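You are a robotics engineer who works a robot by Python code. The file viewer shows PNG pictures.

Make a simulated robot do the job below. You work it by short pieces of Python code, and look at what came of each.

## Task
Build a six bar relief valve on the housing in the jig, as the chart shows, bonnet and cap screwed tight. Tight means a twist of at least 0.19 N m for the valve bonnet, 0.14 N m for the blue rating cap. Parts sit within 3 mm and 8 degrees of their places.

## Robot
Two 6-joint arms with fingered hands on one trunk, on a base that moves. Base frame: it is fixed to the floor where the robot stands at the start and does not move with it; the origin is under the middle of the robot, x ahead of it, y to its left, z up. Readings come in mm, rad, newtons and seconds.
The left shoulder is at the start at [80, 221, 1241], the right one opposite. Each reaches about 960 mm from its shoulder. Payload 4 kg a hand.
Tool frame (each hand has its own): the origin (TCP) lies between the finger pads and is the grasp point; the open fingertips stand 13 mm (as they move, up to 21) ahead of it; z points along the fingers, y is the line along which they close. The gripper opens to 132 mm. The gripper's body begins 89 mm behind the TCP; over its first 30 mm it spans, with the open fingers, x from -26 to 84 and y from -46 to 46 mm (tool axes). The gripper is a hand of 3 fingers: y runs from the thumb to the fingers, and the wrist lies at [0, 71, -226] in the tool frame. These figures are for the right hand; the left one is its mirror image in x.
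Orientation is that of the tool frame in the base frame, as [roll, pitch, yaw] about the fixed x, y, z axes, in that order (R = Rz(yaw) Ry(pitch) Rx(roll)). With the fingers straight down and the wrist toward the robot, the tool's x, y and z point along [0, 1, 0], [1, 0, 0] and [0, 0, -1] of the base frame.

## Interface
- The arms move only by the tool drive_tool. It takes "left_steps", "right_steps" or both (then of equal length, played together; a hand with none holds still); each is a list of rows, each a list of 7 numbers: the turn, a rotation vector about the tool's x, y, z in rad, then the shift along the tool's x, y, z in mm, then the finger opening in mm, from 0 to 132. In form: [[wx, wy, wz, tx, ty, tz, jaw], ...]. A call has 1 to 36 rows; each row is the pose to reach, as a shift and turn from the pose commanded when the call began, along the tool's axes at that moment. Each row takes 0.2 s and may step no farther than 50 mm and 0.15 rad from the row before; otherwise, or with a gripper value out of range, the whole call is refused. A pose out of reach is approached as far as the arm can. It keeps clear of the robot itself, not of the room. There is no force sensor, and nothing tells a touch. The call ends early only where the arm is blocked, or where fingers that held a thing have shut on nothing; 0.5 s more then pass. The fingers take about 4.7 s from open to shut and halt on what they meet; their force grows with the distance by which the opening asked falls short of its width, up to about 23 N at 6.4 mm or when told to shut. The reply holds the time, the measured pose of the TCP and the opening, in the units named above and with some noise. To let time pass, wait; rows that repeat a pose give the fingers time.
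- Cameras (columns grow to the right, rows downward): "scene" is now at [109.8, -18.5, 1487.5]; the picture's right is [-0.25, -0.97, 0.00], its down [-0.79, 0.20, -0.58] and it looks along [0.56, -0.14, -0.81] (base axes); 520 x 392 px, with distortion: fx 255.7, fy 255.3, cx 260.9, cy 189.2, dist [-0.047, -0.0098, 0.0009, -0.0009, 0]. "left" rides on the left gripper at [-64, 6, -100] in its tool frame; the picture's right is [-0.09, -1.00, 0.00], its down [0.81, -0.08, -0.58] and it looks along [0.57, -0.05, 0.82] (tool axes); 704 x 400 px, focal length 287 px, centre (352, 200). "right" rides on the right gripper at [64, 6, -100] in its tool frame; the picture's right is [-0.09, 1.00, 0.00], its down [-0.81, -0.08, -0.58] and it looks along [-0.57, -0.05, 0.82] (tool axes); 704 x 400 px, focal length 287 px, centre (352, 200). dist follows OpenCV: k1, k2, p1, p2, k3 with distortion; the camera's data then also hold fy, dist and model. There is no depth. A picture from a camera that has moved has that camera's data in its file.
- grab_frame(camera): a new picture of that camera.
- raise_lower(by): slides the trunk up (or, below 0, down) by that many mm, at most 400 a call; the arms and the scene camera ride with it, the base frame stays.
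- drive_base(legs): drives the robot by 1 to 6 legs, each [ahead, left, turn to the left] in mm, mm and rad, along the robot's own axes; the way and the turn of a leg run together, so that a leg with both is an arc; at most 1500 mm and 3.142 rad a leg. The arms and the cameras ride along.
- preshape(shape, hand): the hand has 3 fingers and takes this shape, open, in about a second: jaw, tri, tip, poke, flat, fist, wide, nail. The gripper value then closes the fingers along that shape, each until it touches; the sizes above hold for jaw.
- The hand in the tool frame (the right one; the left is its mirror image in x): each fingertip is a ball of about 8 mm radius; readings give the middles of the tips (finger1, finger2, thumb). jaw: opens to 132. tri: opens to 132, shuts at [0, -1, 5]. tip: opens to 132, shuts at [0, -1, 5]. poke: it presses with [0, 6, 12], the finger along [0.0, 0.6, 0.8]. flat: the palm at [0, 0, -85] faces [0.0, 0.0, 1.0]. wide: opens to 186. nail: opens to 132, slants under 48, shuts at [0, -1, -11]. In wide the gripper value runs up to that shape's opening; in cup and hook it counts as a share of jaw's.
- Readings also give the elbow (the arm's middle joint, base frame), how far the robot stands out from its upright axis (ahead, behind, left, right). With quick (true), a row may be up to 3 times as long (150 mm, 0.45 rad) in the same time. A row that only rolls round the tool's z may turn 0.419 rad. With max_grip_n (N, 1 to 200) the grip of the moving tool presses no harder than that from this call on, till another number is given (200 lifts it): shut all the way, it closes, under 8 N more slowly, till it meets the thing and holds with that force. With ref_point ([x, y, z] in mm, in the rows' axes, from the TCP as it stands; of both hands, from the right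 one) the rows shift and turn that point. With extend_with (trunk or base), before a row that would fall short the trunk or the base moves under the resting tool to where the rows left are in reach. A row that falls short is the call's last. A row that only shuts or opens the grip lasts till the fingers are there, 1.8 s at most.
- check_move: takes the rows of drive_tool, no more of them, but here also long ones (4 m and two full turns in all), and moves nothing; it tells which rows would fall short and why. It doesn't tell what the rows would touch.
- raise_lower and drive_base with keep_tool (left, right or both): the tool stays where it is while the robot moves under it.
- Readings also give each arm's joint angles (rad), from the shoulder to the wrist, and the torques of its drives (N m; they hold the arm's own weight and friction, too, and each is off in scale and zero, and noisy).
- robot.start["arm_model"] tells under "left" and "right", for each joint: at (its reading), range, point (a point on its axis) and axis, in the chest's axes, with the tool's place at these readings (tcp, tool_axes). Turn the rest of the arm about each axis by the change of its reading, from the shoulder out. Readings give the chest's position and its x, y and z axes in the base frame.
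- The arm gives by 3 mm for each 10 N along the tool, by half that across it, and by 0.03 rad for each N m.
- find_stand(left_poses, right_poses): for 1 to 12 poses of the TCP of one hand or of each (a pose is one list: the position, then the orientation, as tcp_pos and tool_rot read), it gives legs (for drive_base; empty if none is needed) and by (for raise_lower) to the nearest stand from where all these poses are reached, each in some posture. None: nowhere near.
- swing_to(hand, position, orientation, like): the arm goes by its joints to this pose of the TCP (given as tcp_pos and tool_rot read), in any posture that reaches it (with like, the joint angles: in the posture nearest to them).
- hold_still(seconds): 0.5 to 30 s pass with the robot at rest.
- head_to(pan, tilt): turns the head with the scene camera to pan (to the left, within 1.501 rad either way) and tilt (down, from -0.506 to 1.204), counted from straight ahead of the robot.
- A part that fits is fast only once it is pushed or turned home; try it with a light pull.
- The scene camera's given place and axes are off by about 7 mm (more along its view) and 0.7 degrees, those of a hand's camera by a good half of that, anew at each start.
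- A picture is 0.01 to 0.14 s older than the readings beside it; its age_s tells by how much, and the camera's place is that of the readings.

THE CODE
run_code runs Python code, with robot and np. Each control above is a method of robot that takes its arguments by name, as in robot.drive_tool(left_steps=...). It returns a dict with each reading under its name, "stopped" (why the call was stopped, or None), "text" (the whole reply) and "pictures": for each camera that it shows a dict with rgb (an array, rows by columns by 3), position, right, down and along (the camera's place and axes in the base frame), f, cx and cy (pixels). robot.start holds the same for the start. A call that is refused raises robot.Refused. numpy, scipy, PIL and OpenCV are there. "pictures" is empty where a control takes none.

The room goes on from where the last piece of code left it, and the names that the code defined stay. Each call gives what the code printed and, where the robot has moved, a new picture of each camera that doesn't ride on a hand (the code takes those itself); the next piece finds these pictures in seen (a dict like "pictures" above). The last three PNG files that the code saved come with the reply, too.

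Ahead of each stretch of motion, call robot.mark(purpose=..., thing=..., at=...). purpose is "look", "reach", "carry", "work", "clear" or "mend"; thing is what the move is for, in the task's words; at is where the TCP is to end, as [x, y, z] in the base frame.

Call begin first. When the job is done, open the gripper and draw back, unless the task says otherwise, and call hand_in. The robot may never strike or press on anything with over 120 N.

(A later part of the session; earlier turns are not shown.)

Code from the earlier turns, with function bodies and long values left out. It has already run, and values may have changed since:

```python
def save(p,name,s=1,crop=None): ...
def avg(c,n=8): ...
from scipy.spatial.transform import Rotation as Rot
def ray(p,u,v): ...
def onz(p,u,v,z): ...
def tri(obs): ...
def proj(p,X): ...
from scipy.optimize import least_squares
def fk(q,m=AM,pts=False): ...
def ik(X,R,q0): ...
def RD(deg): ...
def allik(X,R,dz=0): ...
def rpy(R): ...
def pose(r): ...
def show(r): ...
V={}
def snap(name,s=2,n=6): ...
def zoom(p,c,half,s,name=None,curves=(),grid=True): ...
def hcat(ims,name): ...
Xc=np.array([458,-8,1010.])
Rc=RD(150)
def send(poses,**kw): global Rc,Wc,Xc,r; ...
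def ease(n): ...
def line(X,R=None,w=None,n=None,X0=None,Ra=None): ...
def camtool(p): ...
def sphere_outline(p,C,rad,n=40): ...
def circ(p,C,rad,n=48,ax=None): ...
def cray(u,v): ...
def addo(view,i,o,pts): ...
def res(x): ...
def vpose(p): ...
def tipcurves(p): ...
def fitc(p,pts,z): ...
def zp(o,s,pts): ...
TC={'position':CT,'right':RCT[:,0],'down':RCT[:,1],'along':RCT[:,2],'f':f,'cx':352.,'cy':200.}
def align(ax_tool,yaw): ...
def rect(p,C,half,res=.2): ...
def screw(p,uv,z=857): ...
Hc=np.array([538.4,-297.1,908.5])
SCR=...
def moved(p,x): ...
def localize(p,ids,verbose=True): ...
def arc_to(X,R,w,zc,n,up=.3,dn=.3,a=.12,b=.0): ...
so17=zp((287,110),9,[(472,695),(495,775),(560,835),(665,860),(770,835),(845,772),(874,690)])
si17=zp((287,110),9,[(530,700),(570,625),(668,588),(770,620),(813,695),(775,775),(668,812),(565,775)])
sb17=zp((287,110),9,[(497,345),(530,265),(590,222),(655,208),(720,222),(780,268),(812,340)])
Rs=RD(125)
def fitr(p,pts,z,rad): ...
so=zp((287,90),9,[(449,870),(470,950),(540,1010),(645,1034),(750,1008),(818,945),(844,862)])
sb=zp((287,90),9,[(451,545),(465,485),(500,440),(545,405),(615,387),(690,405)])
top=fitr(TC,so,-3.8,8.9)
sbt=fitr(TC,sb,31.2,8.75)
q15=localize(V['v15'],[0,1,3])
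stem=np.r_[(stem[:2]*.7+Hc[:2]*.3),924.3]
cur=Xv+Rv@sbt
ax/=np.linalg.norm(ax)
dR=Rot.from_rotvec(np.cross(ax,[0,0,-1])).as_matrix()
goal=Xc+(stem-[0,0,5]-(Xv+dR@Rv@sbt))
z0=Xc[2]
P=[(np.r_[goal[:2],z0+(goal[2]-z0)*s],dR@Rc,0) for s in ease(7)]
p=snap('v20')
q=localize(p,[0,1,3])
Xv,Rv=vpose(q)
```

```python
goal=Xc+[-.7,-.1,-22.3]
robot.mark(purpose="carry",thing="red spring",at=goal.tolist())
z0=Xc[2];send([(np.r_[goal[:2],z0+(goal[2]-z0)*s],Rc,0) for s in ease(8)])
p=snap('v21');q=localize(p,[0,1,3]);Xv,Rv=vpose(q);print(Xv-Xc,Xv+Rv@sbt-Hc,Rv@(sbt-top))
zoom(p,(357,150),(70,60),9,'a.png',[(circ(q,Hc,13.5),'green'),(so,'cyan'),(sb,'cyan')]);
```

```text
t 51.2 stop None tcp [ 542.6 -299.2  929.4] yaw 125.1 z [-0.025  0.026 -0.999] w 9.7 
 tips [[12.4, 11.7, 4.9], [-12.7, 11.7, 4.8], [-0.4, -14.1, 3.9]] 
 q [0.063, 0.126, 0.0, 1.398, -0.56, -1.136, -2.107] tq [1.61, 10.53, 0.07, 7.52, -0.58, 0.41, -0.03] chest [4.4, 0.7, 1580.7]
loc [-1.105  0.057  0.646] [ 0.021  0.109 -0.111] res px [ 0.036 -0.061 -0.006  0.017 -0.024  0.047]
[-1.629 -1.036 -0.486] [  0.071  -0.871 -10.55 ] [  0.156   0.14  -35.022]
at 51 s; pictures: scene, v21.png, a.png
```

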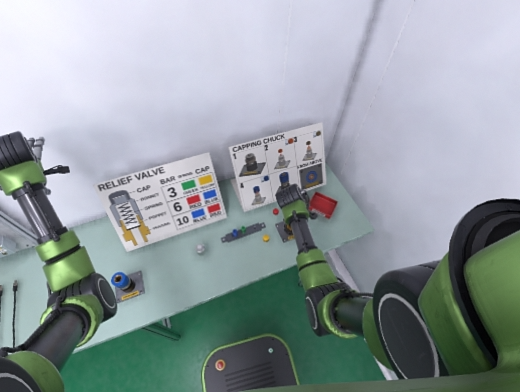

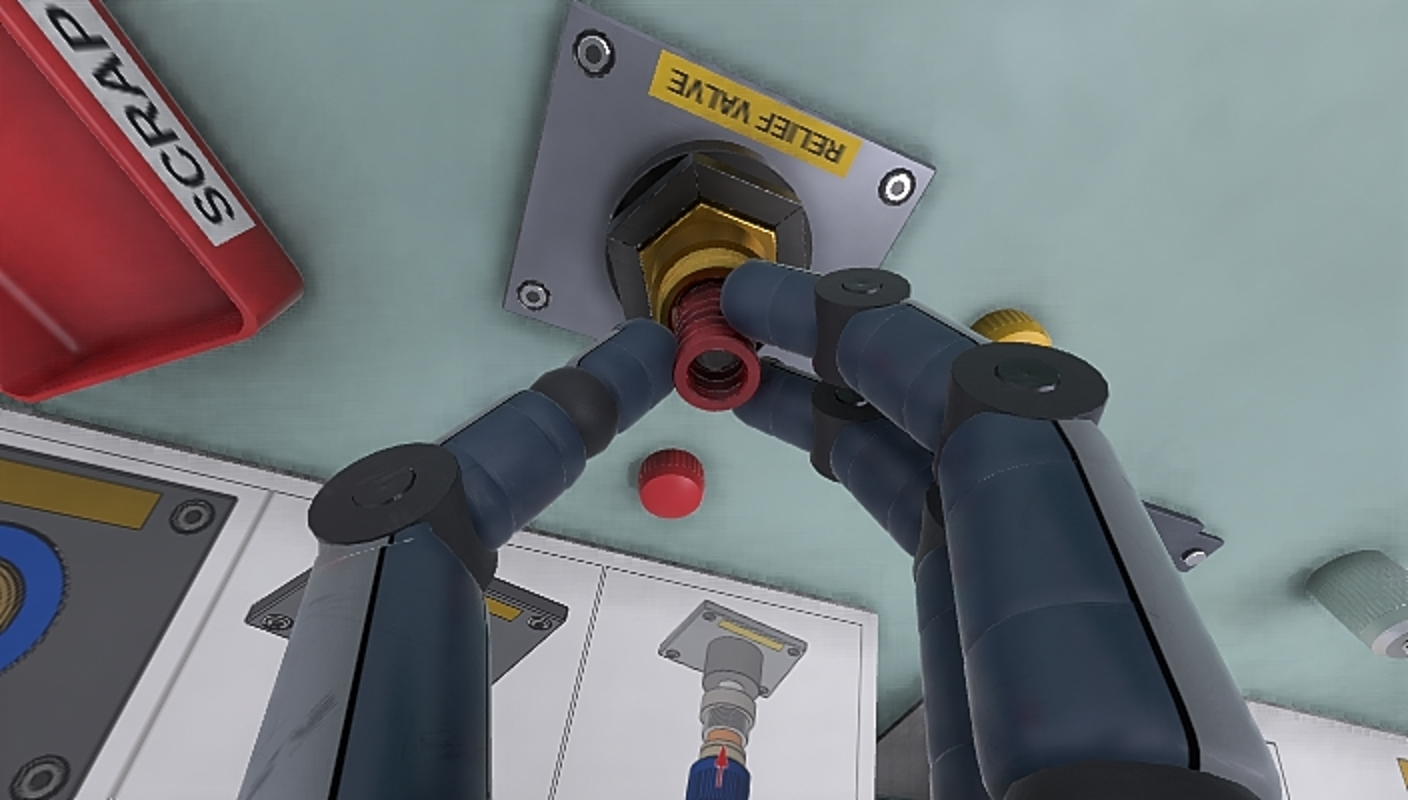

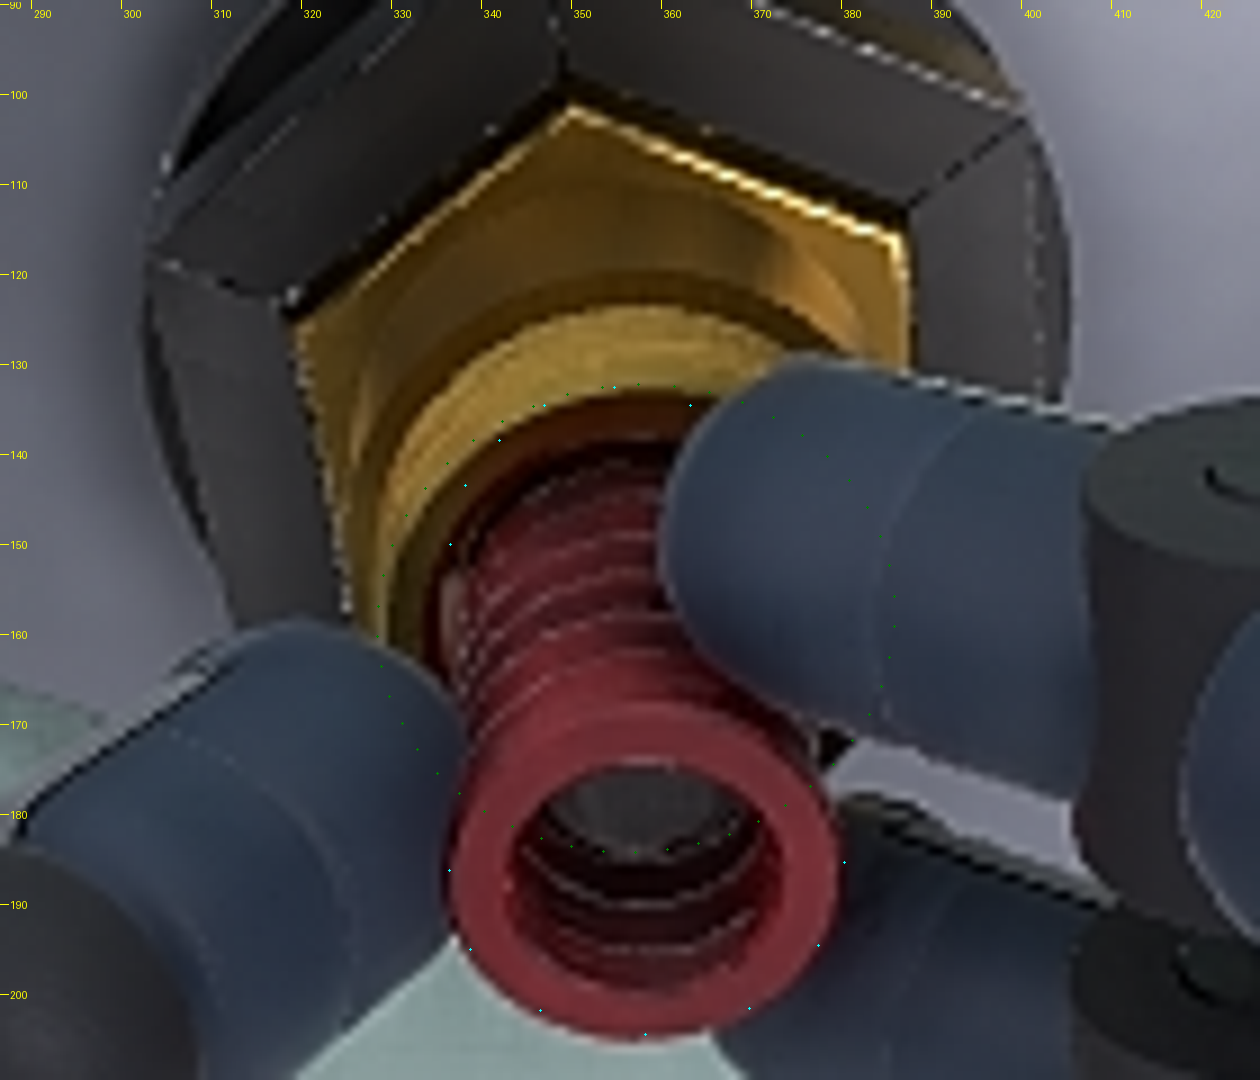

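```python
goal=Xc+[0,.3,-1.2]
robot.mark(purpose="clear",thing="red spring",at=goal.tolist())
send([(goal,Rc,0),(goal,Rc,30)])
p=snap('v22');q=localize(p,[0,1,3])
zoom(p,(357,160),(70,60),9,'a.png',[(circ(q,Hc,13.5),'green'),(circ(q,Hc+[0,0,22.8],8.9),'cyan')]);
hcat([zoom(V['v7'],(348,355),(30,40),9),zoom(V['v8'],(620,265),(40,35),9)],'b.png')
```

```text
t 52.5 stop None tcp [ 541.9 -297.7  928.1] yaw 125.1 z [-0.023  0.027 -0.999] w 29.3 
 tips [[11.4, 23.3, 5.4], [-11.6, 22.6, 4.8], [0.2, -24.3, 4.1]] 
 q [0.061, 0.126, 0.0, 1.393, -0.562, -1.133, -2.101] tq [0.77, 10.54, -0.2, 7.71, -0.63, 0.33, -0.07] chest [4.3, 0.7, 1580.6]
loc [-0.447  0.008  0.518] [-0.022  0.025  0.357] res px [-0.065 -0.062 -0.011 -0.007  0.1    0.084]
at 53 s; pictures: scene, v22.png, a.png, b.png
```

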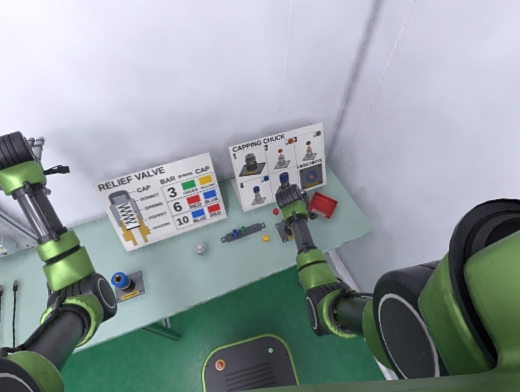

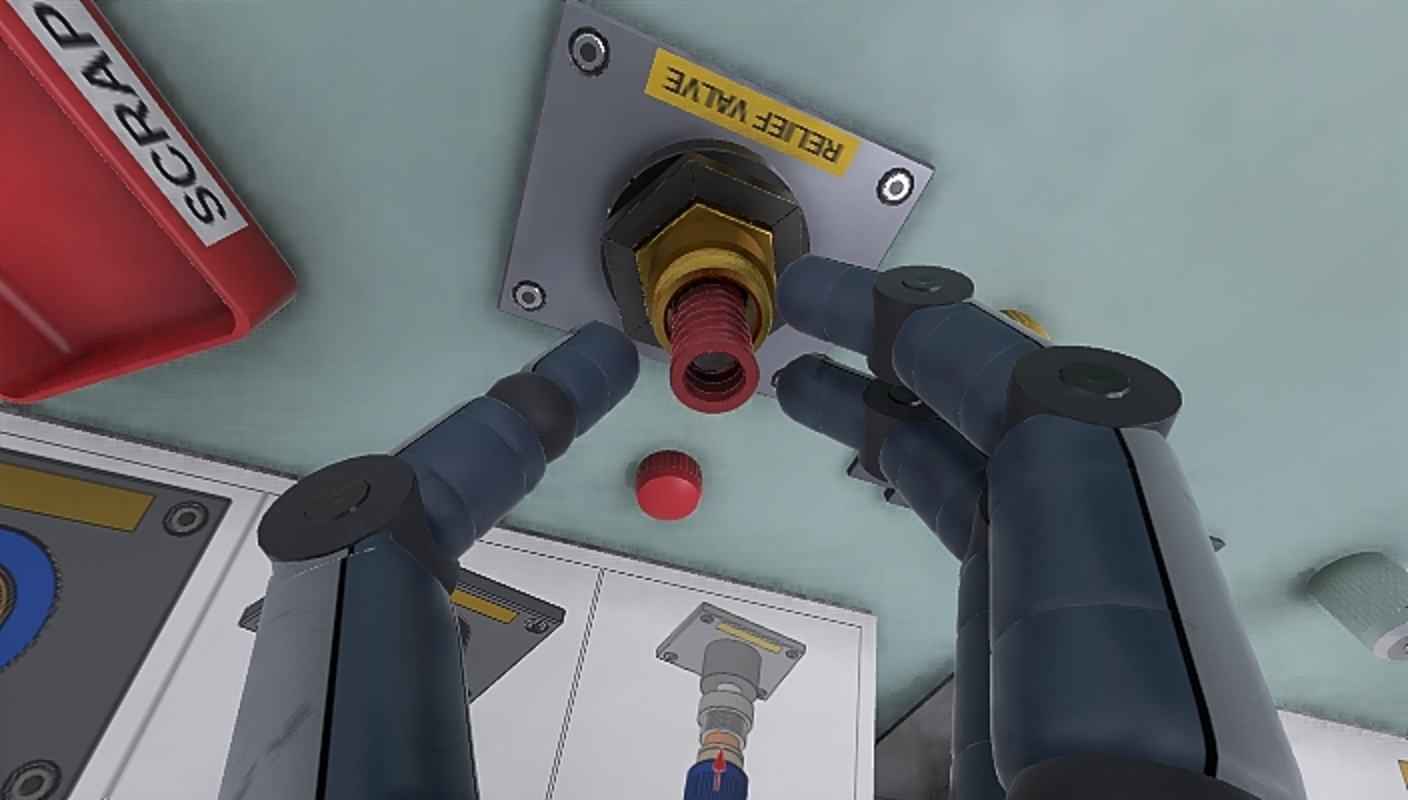

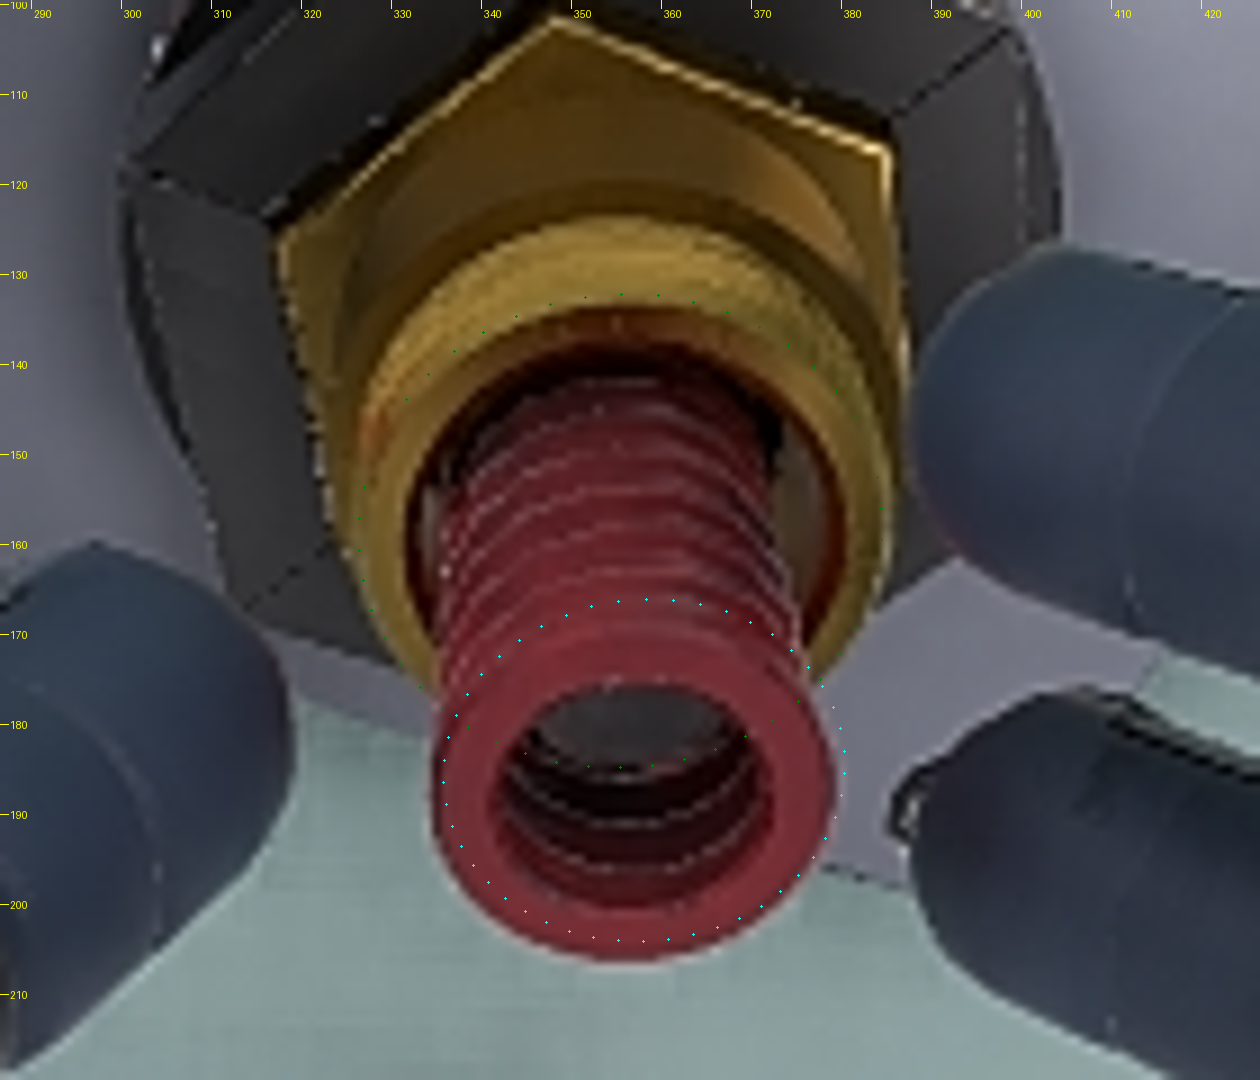

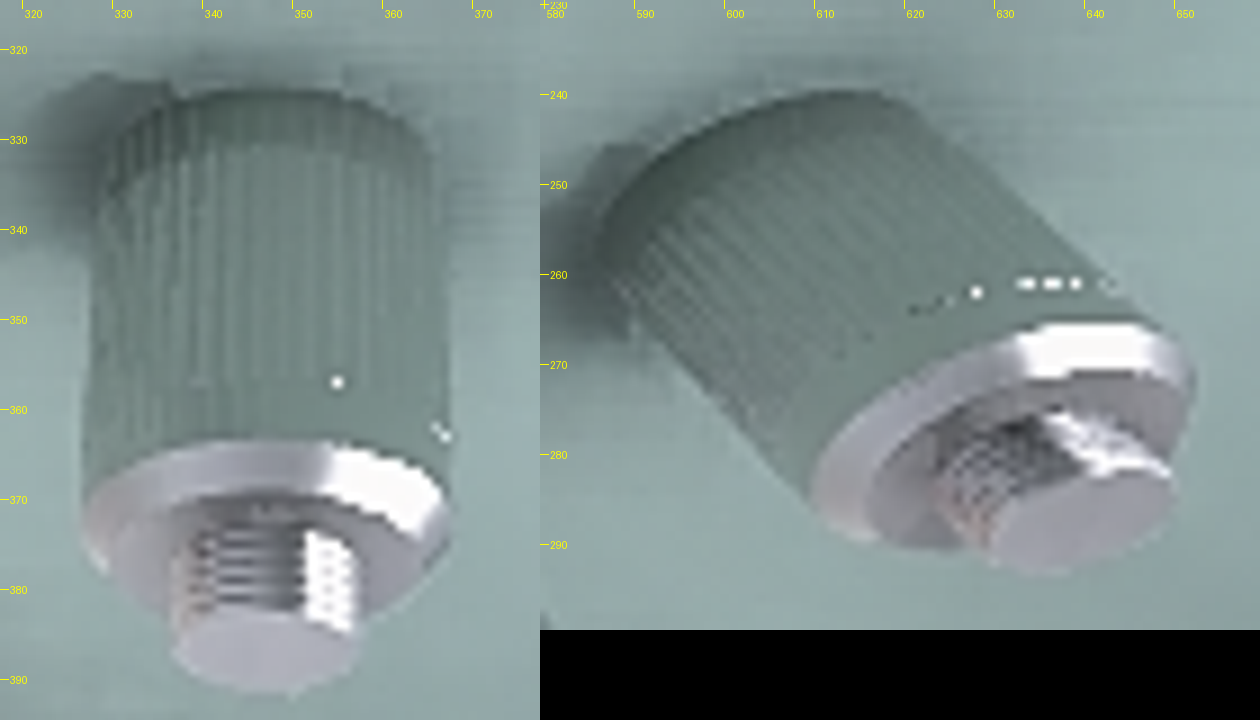

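```python
bt,e=tri([(V['v1'],342.4,221.3),(V['v7'],318+265/9-.5,315+651/9-.5),(V['v8'],520+1081/9-.5,230+522/9-.5)]);print(bt,e)
p=V['v7']
def fitzr(p,pts,c,z0):
    def fz(x):
        Q=np.array([onz(p,u,v,x[0])[:2] for u,v in pts]);return np.linalg.norm(Q-c[:2],axis=1)-x[1]
    s=least_squares(fz,[z0,15]);return s.x,np.abs(s.fun).max()
sh7=zp((318,315),9,[(82,512),(110,478),(180,450),(270,440),(360,450),(430,480),(451,512)])
bo7=zp((318,315),9,[(110,150),(160,108),(260,88),(360,102),(425,148)])
for z in (880,883,886):print(z,fitc(p,sh7,z),fitr(p,sh7,z,18))
for z in (848,850):print(z,fitc(p,bo7,z),fitr(p,bo7,z,18))
sh1=zp((267,175),12,[(699,460),(730,385),(810,328),(915,308),(1020,326),(1100,385),(1130,460)])
for z in (880,883,886):print(z,fitc(V['v1'],sh1,z))
for d in (170,185,200):print(d,*allik([bt[0],bt[1],875],RD(d)))
```

```text
[532.654  80.032 891.774] [np.float64(0.34251298314343653), np.float64(1.3308584208112415), np.float64(1.08648293710148)]
880 (array([535.054,  83.362,  18.499]), np.float64(0.2879363701808977)) [534.833  82.752 880.   ]
883 (array([532.687,  76.928,  18.031]), np.float64(0.28065912427136297)) [532.673  76.89  883.   ]
886 (array([530.32 ,  70.494,  17.563]), np.float64(0.27338187833284877)) [530.515  71.034 886.   ]
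848 (array([533.172,  77.059,  17.795]), np.float64(0.12987932061406582)) [533.256  77.311 848.   ]
850 (array([531.954,  73.764,  17.559]), np.float64(0.1281556399456676)) [532.135  74.307 850.   ]
880 (array([533.012,  81.369,  18.361]), np.float64(0.20072440321551))
883 (array([531.561,  79.518,  18.121]), np.float64(0.19809597389973632))
886 (array([530.11 ,  77.666,  17.881]), np.float64(0.19546754488169782))
170 [-0.687  0.411  0.     0.813 -0.701 -0.859 -1.908] [-0.688  0.411  0.     0.814  2.441  0.859  1.233]
185 [-0.659  0.362  0.     0.89  -0.558 -0.718 -2.244] [-0.659  0.362  0.     0.89   2.584  0.718  0.897]
200 [-0.624  0.334  0.     0.933 -0.31  -0.61  -2.673] [-0.624  0.334  0.     0.933  2.832  0.61   0.469]
at 53 s; pictures: none, as the robot has not moved
```

```python
Rb=RD(175);goal=np.r_[bt[:2],922]-Rb@np.array([0,1.6,0])-np.array([-1,-1,-3])
robot.mark(purpose="reach",thing="valve bonnet",at=goal.tolist())
send(arc_to(goal,Rb,52,962,20,up=.25,dn=.4,a=.14))
p=snap('v23');Xv,Rv=vpose(p);print(Xv-Xc,Rv.T@(bt-Xv))
zoom(p,(355,140),(60,55),9,'a.png',[(circ(p,bt,8.5),'green'),(circ(p,bt-[0,0,10.5],18),'red')]);
```

```text
t 57.9 stop None tcp [534.5  81.4 924.5] yaw 174.7 z [ 0.001 -0.006 -1.   ] w 51.8 
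 tips [[11.3, 33.6, 5.1], [-12.6, 33.9, 5.0], [0.9, -35.1, 4.6]] 
 q [-0.679, 0.328, 0.0, 1.1, -0.581, -0.969, -2.15] tq [1.76, 13.55, -0.09, 8.42, -0.55, 0.31, -0.04] chest [3.3, 2.8, 1581.2]
[ 0.362 -2.889 -1.919] [-1.966  3.169 31.291]
at 58 s; pictures: scene, v23.png, a.png
```

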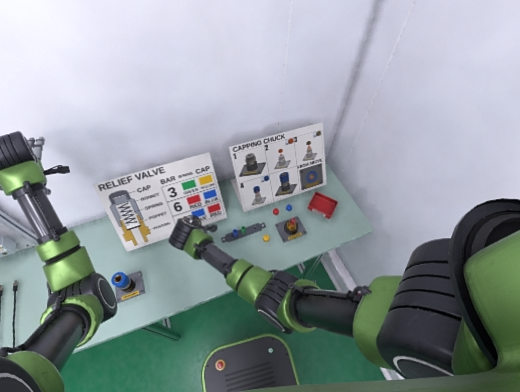

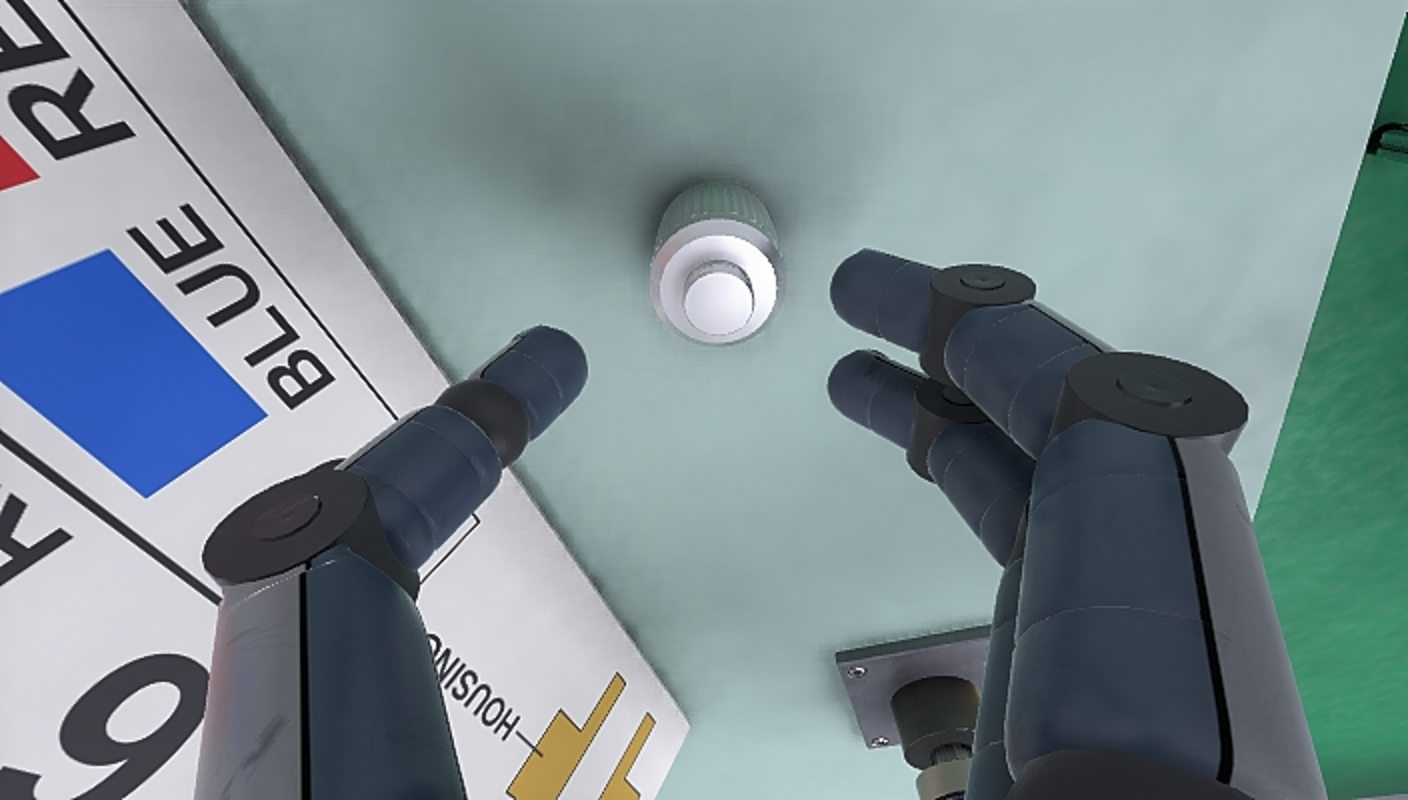

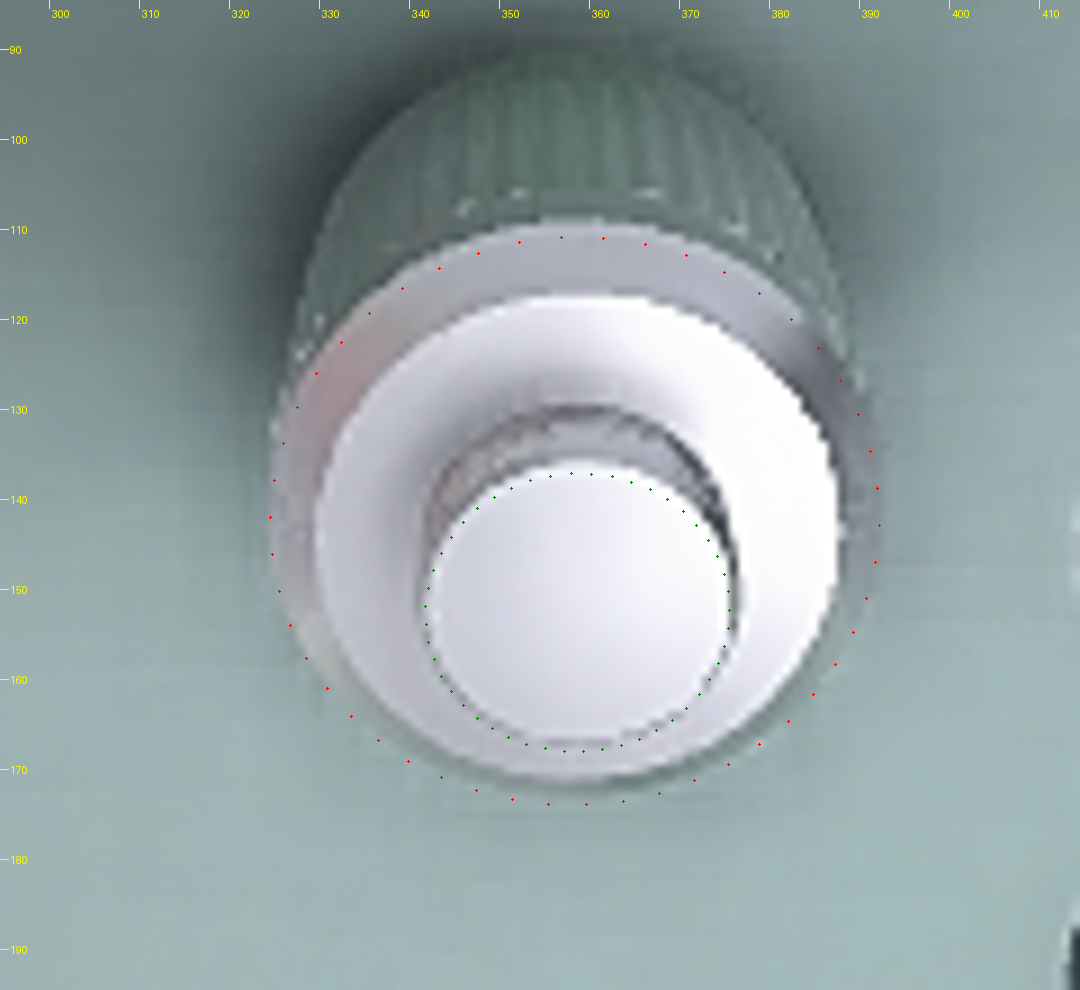

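```python
p=V['v23']
t23=zp((295,85),9,[(430,600),(470,502),(580,459),(690,500),(728,598),(688,695),(580,738),(472,697)])
s23=zp((295,85),9,[(314,540),(390,365),(578,292),(765,365),(838,535),(765,705),(575,776),(390,708)])
e23=zp((295,85),9,[(262,500),(350,305),(575,217),(800,305),(886,500)])
b23=zp((295,85),9,[(320,205),(400,105),(570,42),(740,102),(822,205)])
for z in (890,892,894):print(z,fitc(p,t23,z),fitc(p,s23,z-8),fitc(p,e23,z-11),fitc(p,b23,z-44))
bc=np.r_[fitc(p,t23,892.5)[0][:2],892.5]
goal=Xc+(np.r_[bc[:2],876]-Rv@np.array([0,1.6,0])-Xv)
robot.mark(purpose="reach",thing="valve bonnet",at=goal.tolist())
send(line(goal,w=48,n=7))
p=snap('v24');Xv,Rv=vpose(p);print(Xv-Xc,Rv.T@(bc-Xv))
zoom(p,(355,175),(85,70),7,'a.png',[(circ(p,bc,8.3),'green'),(circ(p,bc-[0,0,11],18),'red')]);
```

```text
890 (array([532.501,  80.   ,   8.547]), np.float64(0.15886471649427314)) (array([532.602,  80.271,  15.441]), np.float64(0.1709727768504532)) (array([532.742,  80.286,  18.723]), np.float64(0.06888480125307694)) (array([532.366,  79.561,  19.191]), np.float64(0.1055780659301071))
892 (array([532.376,  79.068,   8.419]), np.float64(0.15649183078343043)) (array([532.482,  79.387,  15.223]), np.float64(0.16856301258041917)) (array([532.623,  79.42 ,  18.465]), np.float64(0.067934010331264)) (array([532.273,  78.865,  18.975]), np.float64(0.10439112872686707))
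894 (array([532.25 ,  78.136,   8.291]), np.float64(0.15411894507642643)) (array([532.362,  78.504,  15.006]), np.float64(0.16615324828650913)) (array([532.504,  78.555,  18.206]), np.float64(0.06698321939607865)) (array([532.18 ,  78.168,  18.759]), np.float64(0.10320419146628268))
t 59.6 stop None tcp [533.1  81.6 876.9] yaw 174.7 z [ 0.001 -0.006 -1.   ] w 48.1 
 tips [[11.9, 32.2, 4.8], [-12.1, 32.2, 4.9], [0.0, -33.0, 4.4]] 
 q [-0.682, 0.387, 0.0, 0.864, -0.663, -0.827, -2.016] tq [1.29, 15.45, -0.29, 6.77, -0.69, 0.38, 0.02] chest [3.4, 2.9, 1581.2]
[ 1.191 -2.697 -1.85 ] [  0.386   2.385 -16.429]
at 60 s; pictures: scene, v24.png, a.png
```

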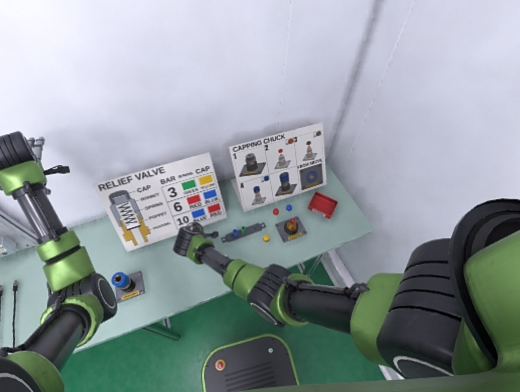

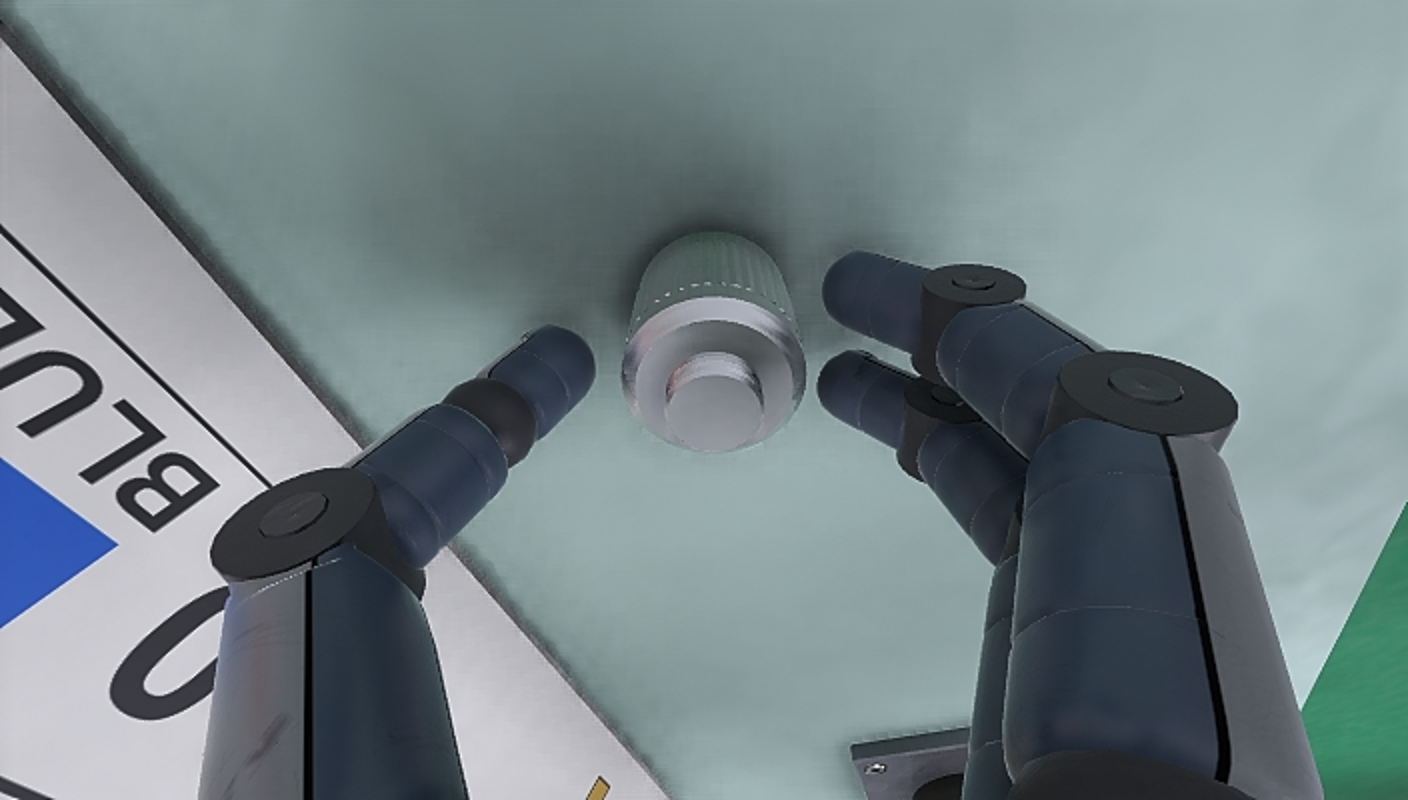

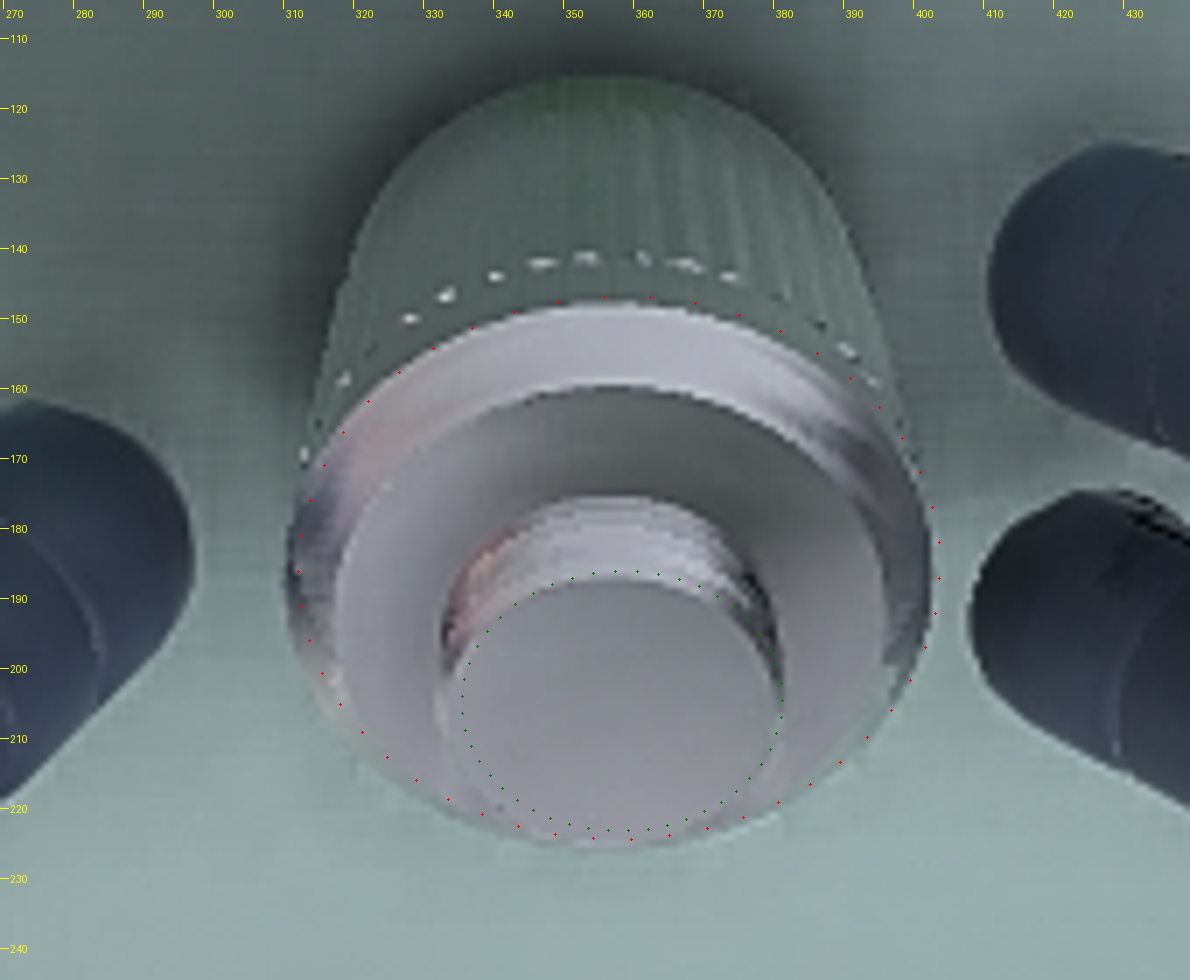

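```python
t24=zp((270,105),7,[(447,710),(490,625),(610,578),(725,622),(772,710),(725,800),(610,838),(490,800)])
s24=zp((270,105),7,[(334,620),(360,525),(440,435),(610,385),(780,435),(860,522),(885,620)])
e24=zp((270,105),7,[(284,585),(315,465),(420,355),(610,302),(800,355),(900,465),(932,585)])
b24=zp((270,105),7,[(362,225),(420,148),(510,92),(605,74),(700,90),(785,143),(845,225)])
for z in (-17.5,-16.5,-15.5):print(z,fitc(TC,t24,z)[0],fitc(TC,s24,z+8)[0],fitc(TC,e24,z+11)[0],fitc(TC,b24,z+44)[0])
for z in (26,28,30):print(z,fitc(TC,b24,z)[0],fitr(TC,b24,z,18.3))
print(Rv.T@[0,0,-1])
send([(Xc,Rc,0)]*2,max_grip_n=12)
p=snap('v25')
zoom(p,(355,175),(85,70),7,'a.png',[(t24,'green'),(s24,'red'),(e24,'red'),(b24,'red')]);
```

```text
-17.5 [0.67  1.697 8.281] [ 0.423  1.794 14.977] [ 0.564  1.728 17.973] [ 1.256  1.893 17.861]
-16.5 [-0.068  1.648  8.381] [-0.253  1.75  15.142] [-0.089  1.684 18.165] [ 0.778  1.862 18.001]
-15.5 [-0.807  1.598  8.481] [-0.93   1.706 15.307] [-0.742  1.641 18.356] [ 0.3    1.832 18.142]
26 [ 1.494  1.909 17.79 ] [ 0.869  1.854 26.   ]
28 [ 0.539  1.847 18.072] [ 0.258  1.823 28.   ]
30 [-0.417  1.785 18.353] [-0.352  1.791 30.   ]
[-0.007  0.001  1.   ]
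t 61.2 stop None tcp [533.3  81.7 876.9] yaw 174.7 z [ 0.001 -0.006 -1.   ] w 30.1 
 tips [[11.7, 22.8, 4.9], [-11.9, 21.8, 5.0], [-0.2, -21.9, 3.3]] 
 q [-0.682, 0.387, 0.0, 0.864, -0.665, -0.827, -2.016] tq [0.95, 14.8, 0.13, 7.83, -0.65, 0.24, 0.02] chest [3.5, 2.8, 1581.2]
at 61 s; pictures: scene, v25.png, a.png
```

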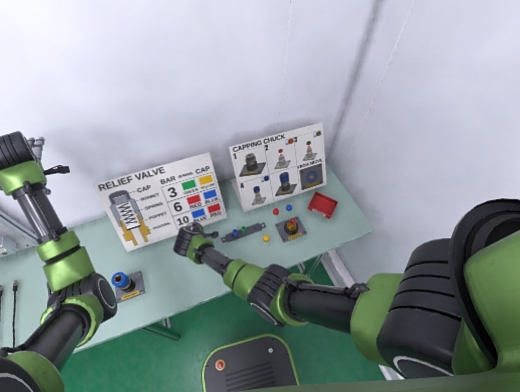

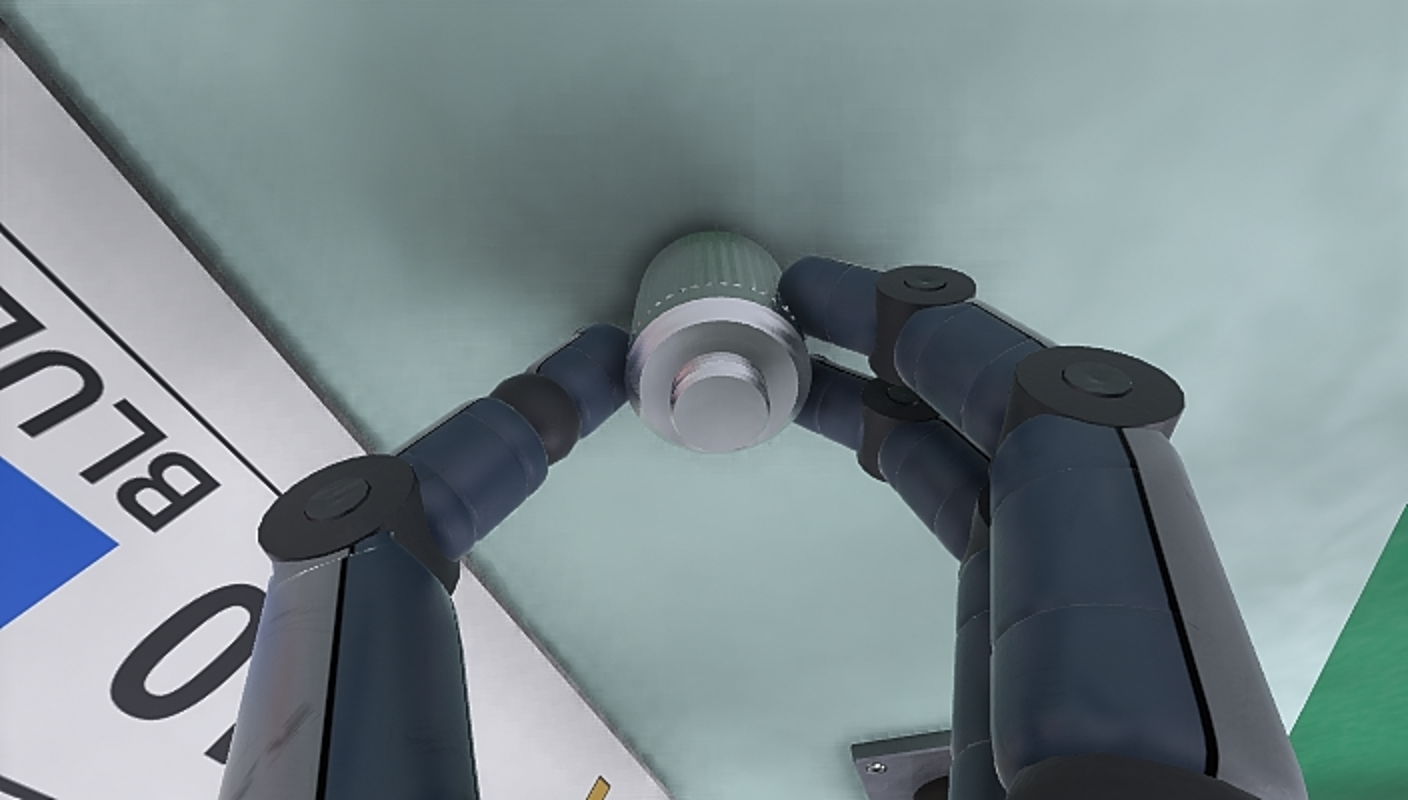

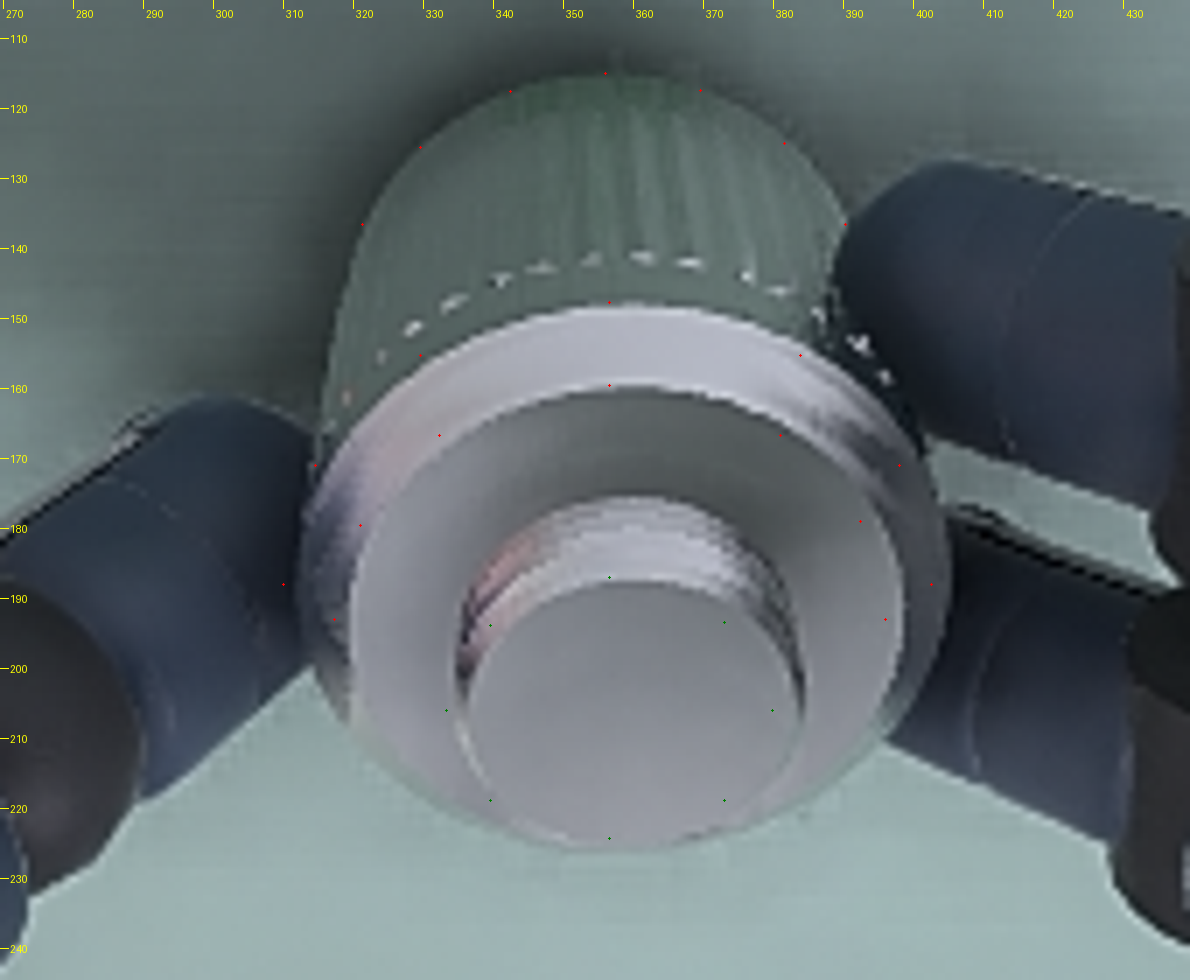

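```python
qq=[0,.2,0,1.3,-.4,-.8,-2.5]
for d in [165,160,155,60,45,30,15,0,-15,-30,-45,-60,-120,-180]:
    qq,e=ik(np.array([540,-297,932])-RD(d)@[0,2.3,0],RD(d),qq);print(d,qq,round(e,3))
bbt=np.array([0,1.9,28.5]);btt=np.array([0,2.9,-16.5])
Rb=align(bbt-btt,155)
goal=np.r_[Hc[:2],941]-Rb@bbt-np.array([-1.3,-1.5,-1.2])
robot.mark(purpose="carry",thing="valve bonnet",at=goal.tolist())
send(arc_to(goal,Rb,0,980,22,up=.5,dn=.3,a=.1,b=.03))
p=snap('v26');print(proj(p,SCR))
zoom(p,(355,160),(85,75),7,'a.png',[(t24,'green'),(s24,'red'),(e24,'red'),(b24,'red')]);
```

```text
165 [ 0.148  0.049  0.     1.485 -0.098 -0.841 -2.988] 0.0
160 [ 0.133  0.052  0.     1.481 -0.184 -0.855 -2.854] 0.0
155 [ 0.119  0.056  0.     1.476 -0.264 -0.877 -2.723] 0.0
60 [ 0.035  0.333  0.     1.11  -0.618 -1.774 -1.106] 0.0
45 [ 0.055  0.382  0.     1.036 -0.527 -1.883 -0.884] 0.0
30 [ 0.081  0.425  0.     0.97  -0.407 -1.967 -0.652] 0.0
15 [ 0.112  0.464  0.     0.899 -0.263 -2.007 -0.409] 0.02
0 [ 0.145  0.508  0.     0.811 -0.103 -2.007 -0.158] 0.05
-15 [ 0.177  0.514  0.     0.798  0.061 -2.007  0.093] 0.053
-30 [ 0.209  0.477  0.     0.873  0.223 -2.007  0.344] 0.03
-45 [ 0.241  0.434  0.     0.955  0.372 -1.985  0.59 ] 0.0
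-60 [ 0.268  0.394  0.     1.018  0.499 -1.907  0.826] 0.0
-120 [ 0.309  0.186  0.     1.315  0.694 -1.379  1.691] 0.0
-180 [ 0.193  0.051  0.     1.482  0.164 -0.851  2.884] 0.0
t 66.5 stop None tcp [ 541.9 -296.7  971.9] yaw 155.2 z [-0.025  0.006 -1.   ] w 30.1 
 tips [[11.7, 22.8, 4.9], [-11.9, 21.8, 5.0], [-0.2, -21.9, 3.3]] 
 q [0.12, 0.058, 0.0, 1.599, -0.23, -1.016, -2.775] tq [0.94, 9.66, 0.19, 8.6, -0.55, 0.55, 0.02] chest [4.5, 0.9, 1580.2]
[[352.943   9.357]
 [426.725 123.116]
 [352.515 174.533]
 [271.945  85.221]]
at 67 s; pictures: scene, v26.png, a.png
```

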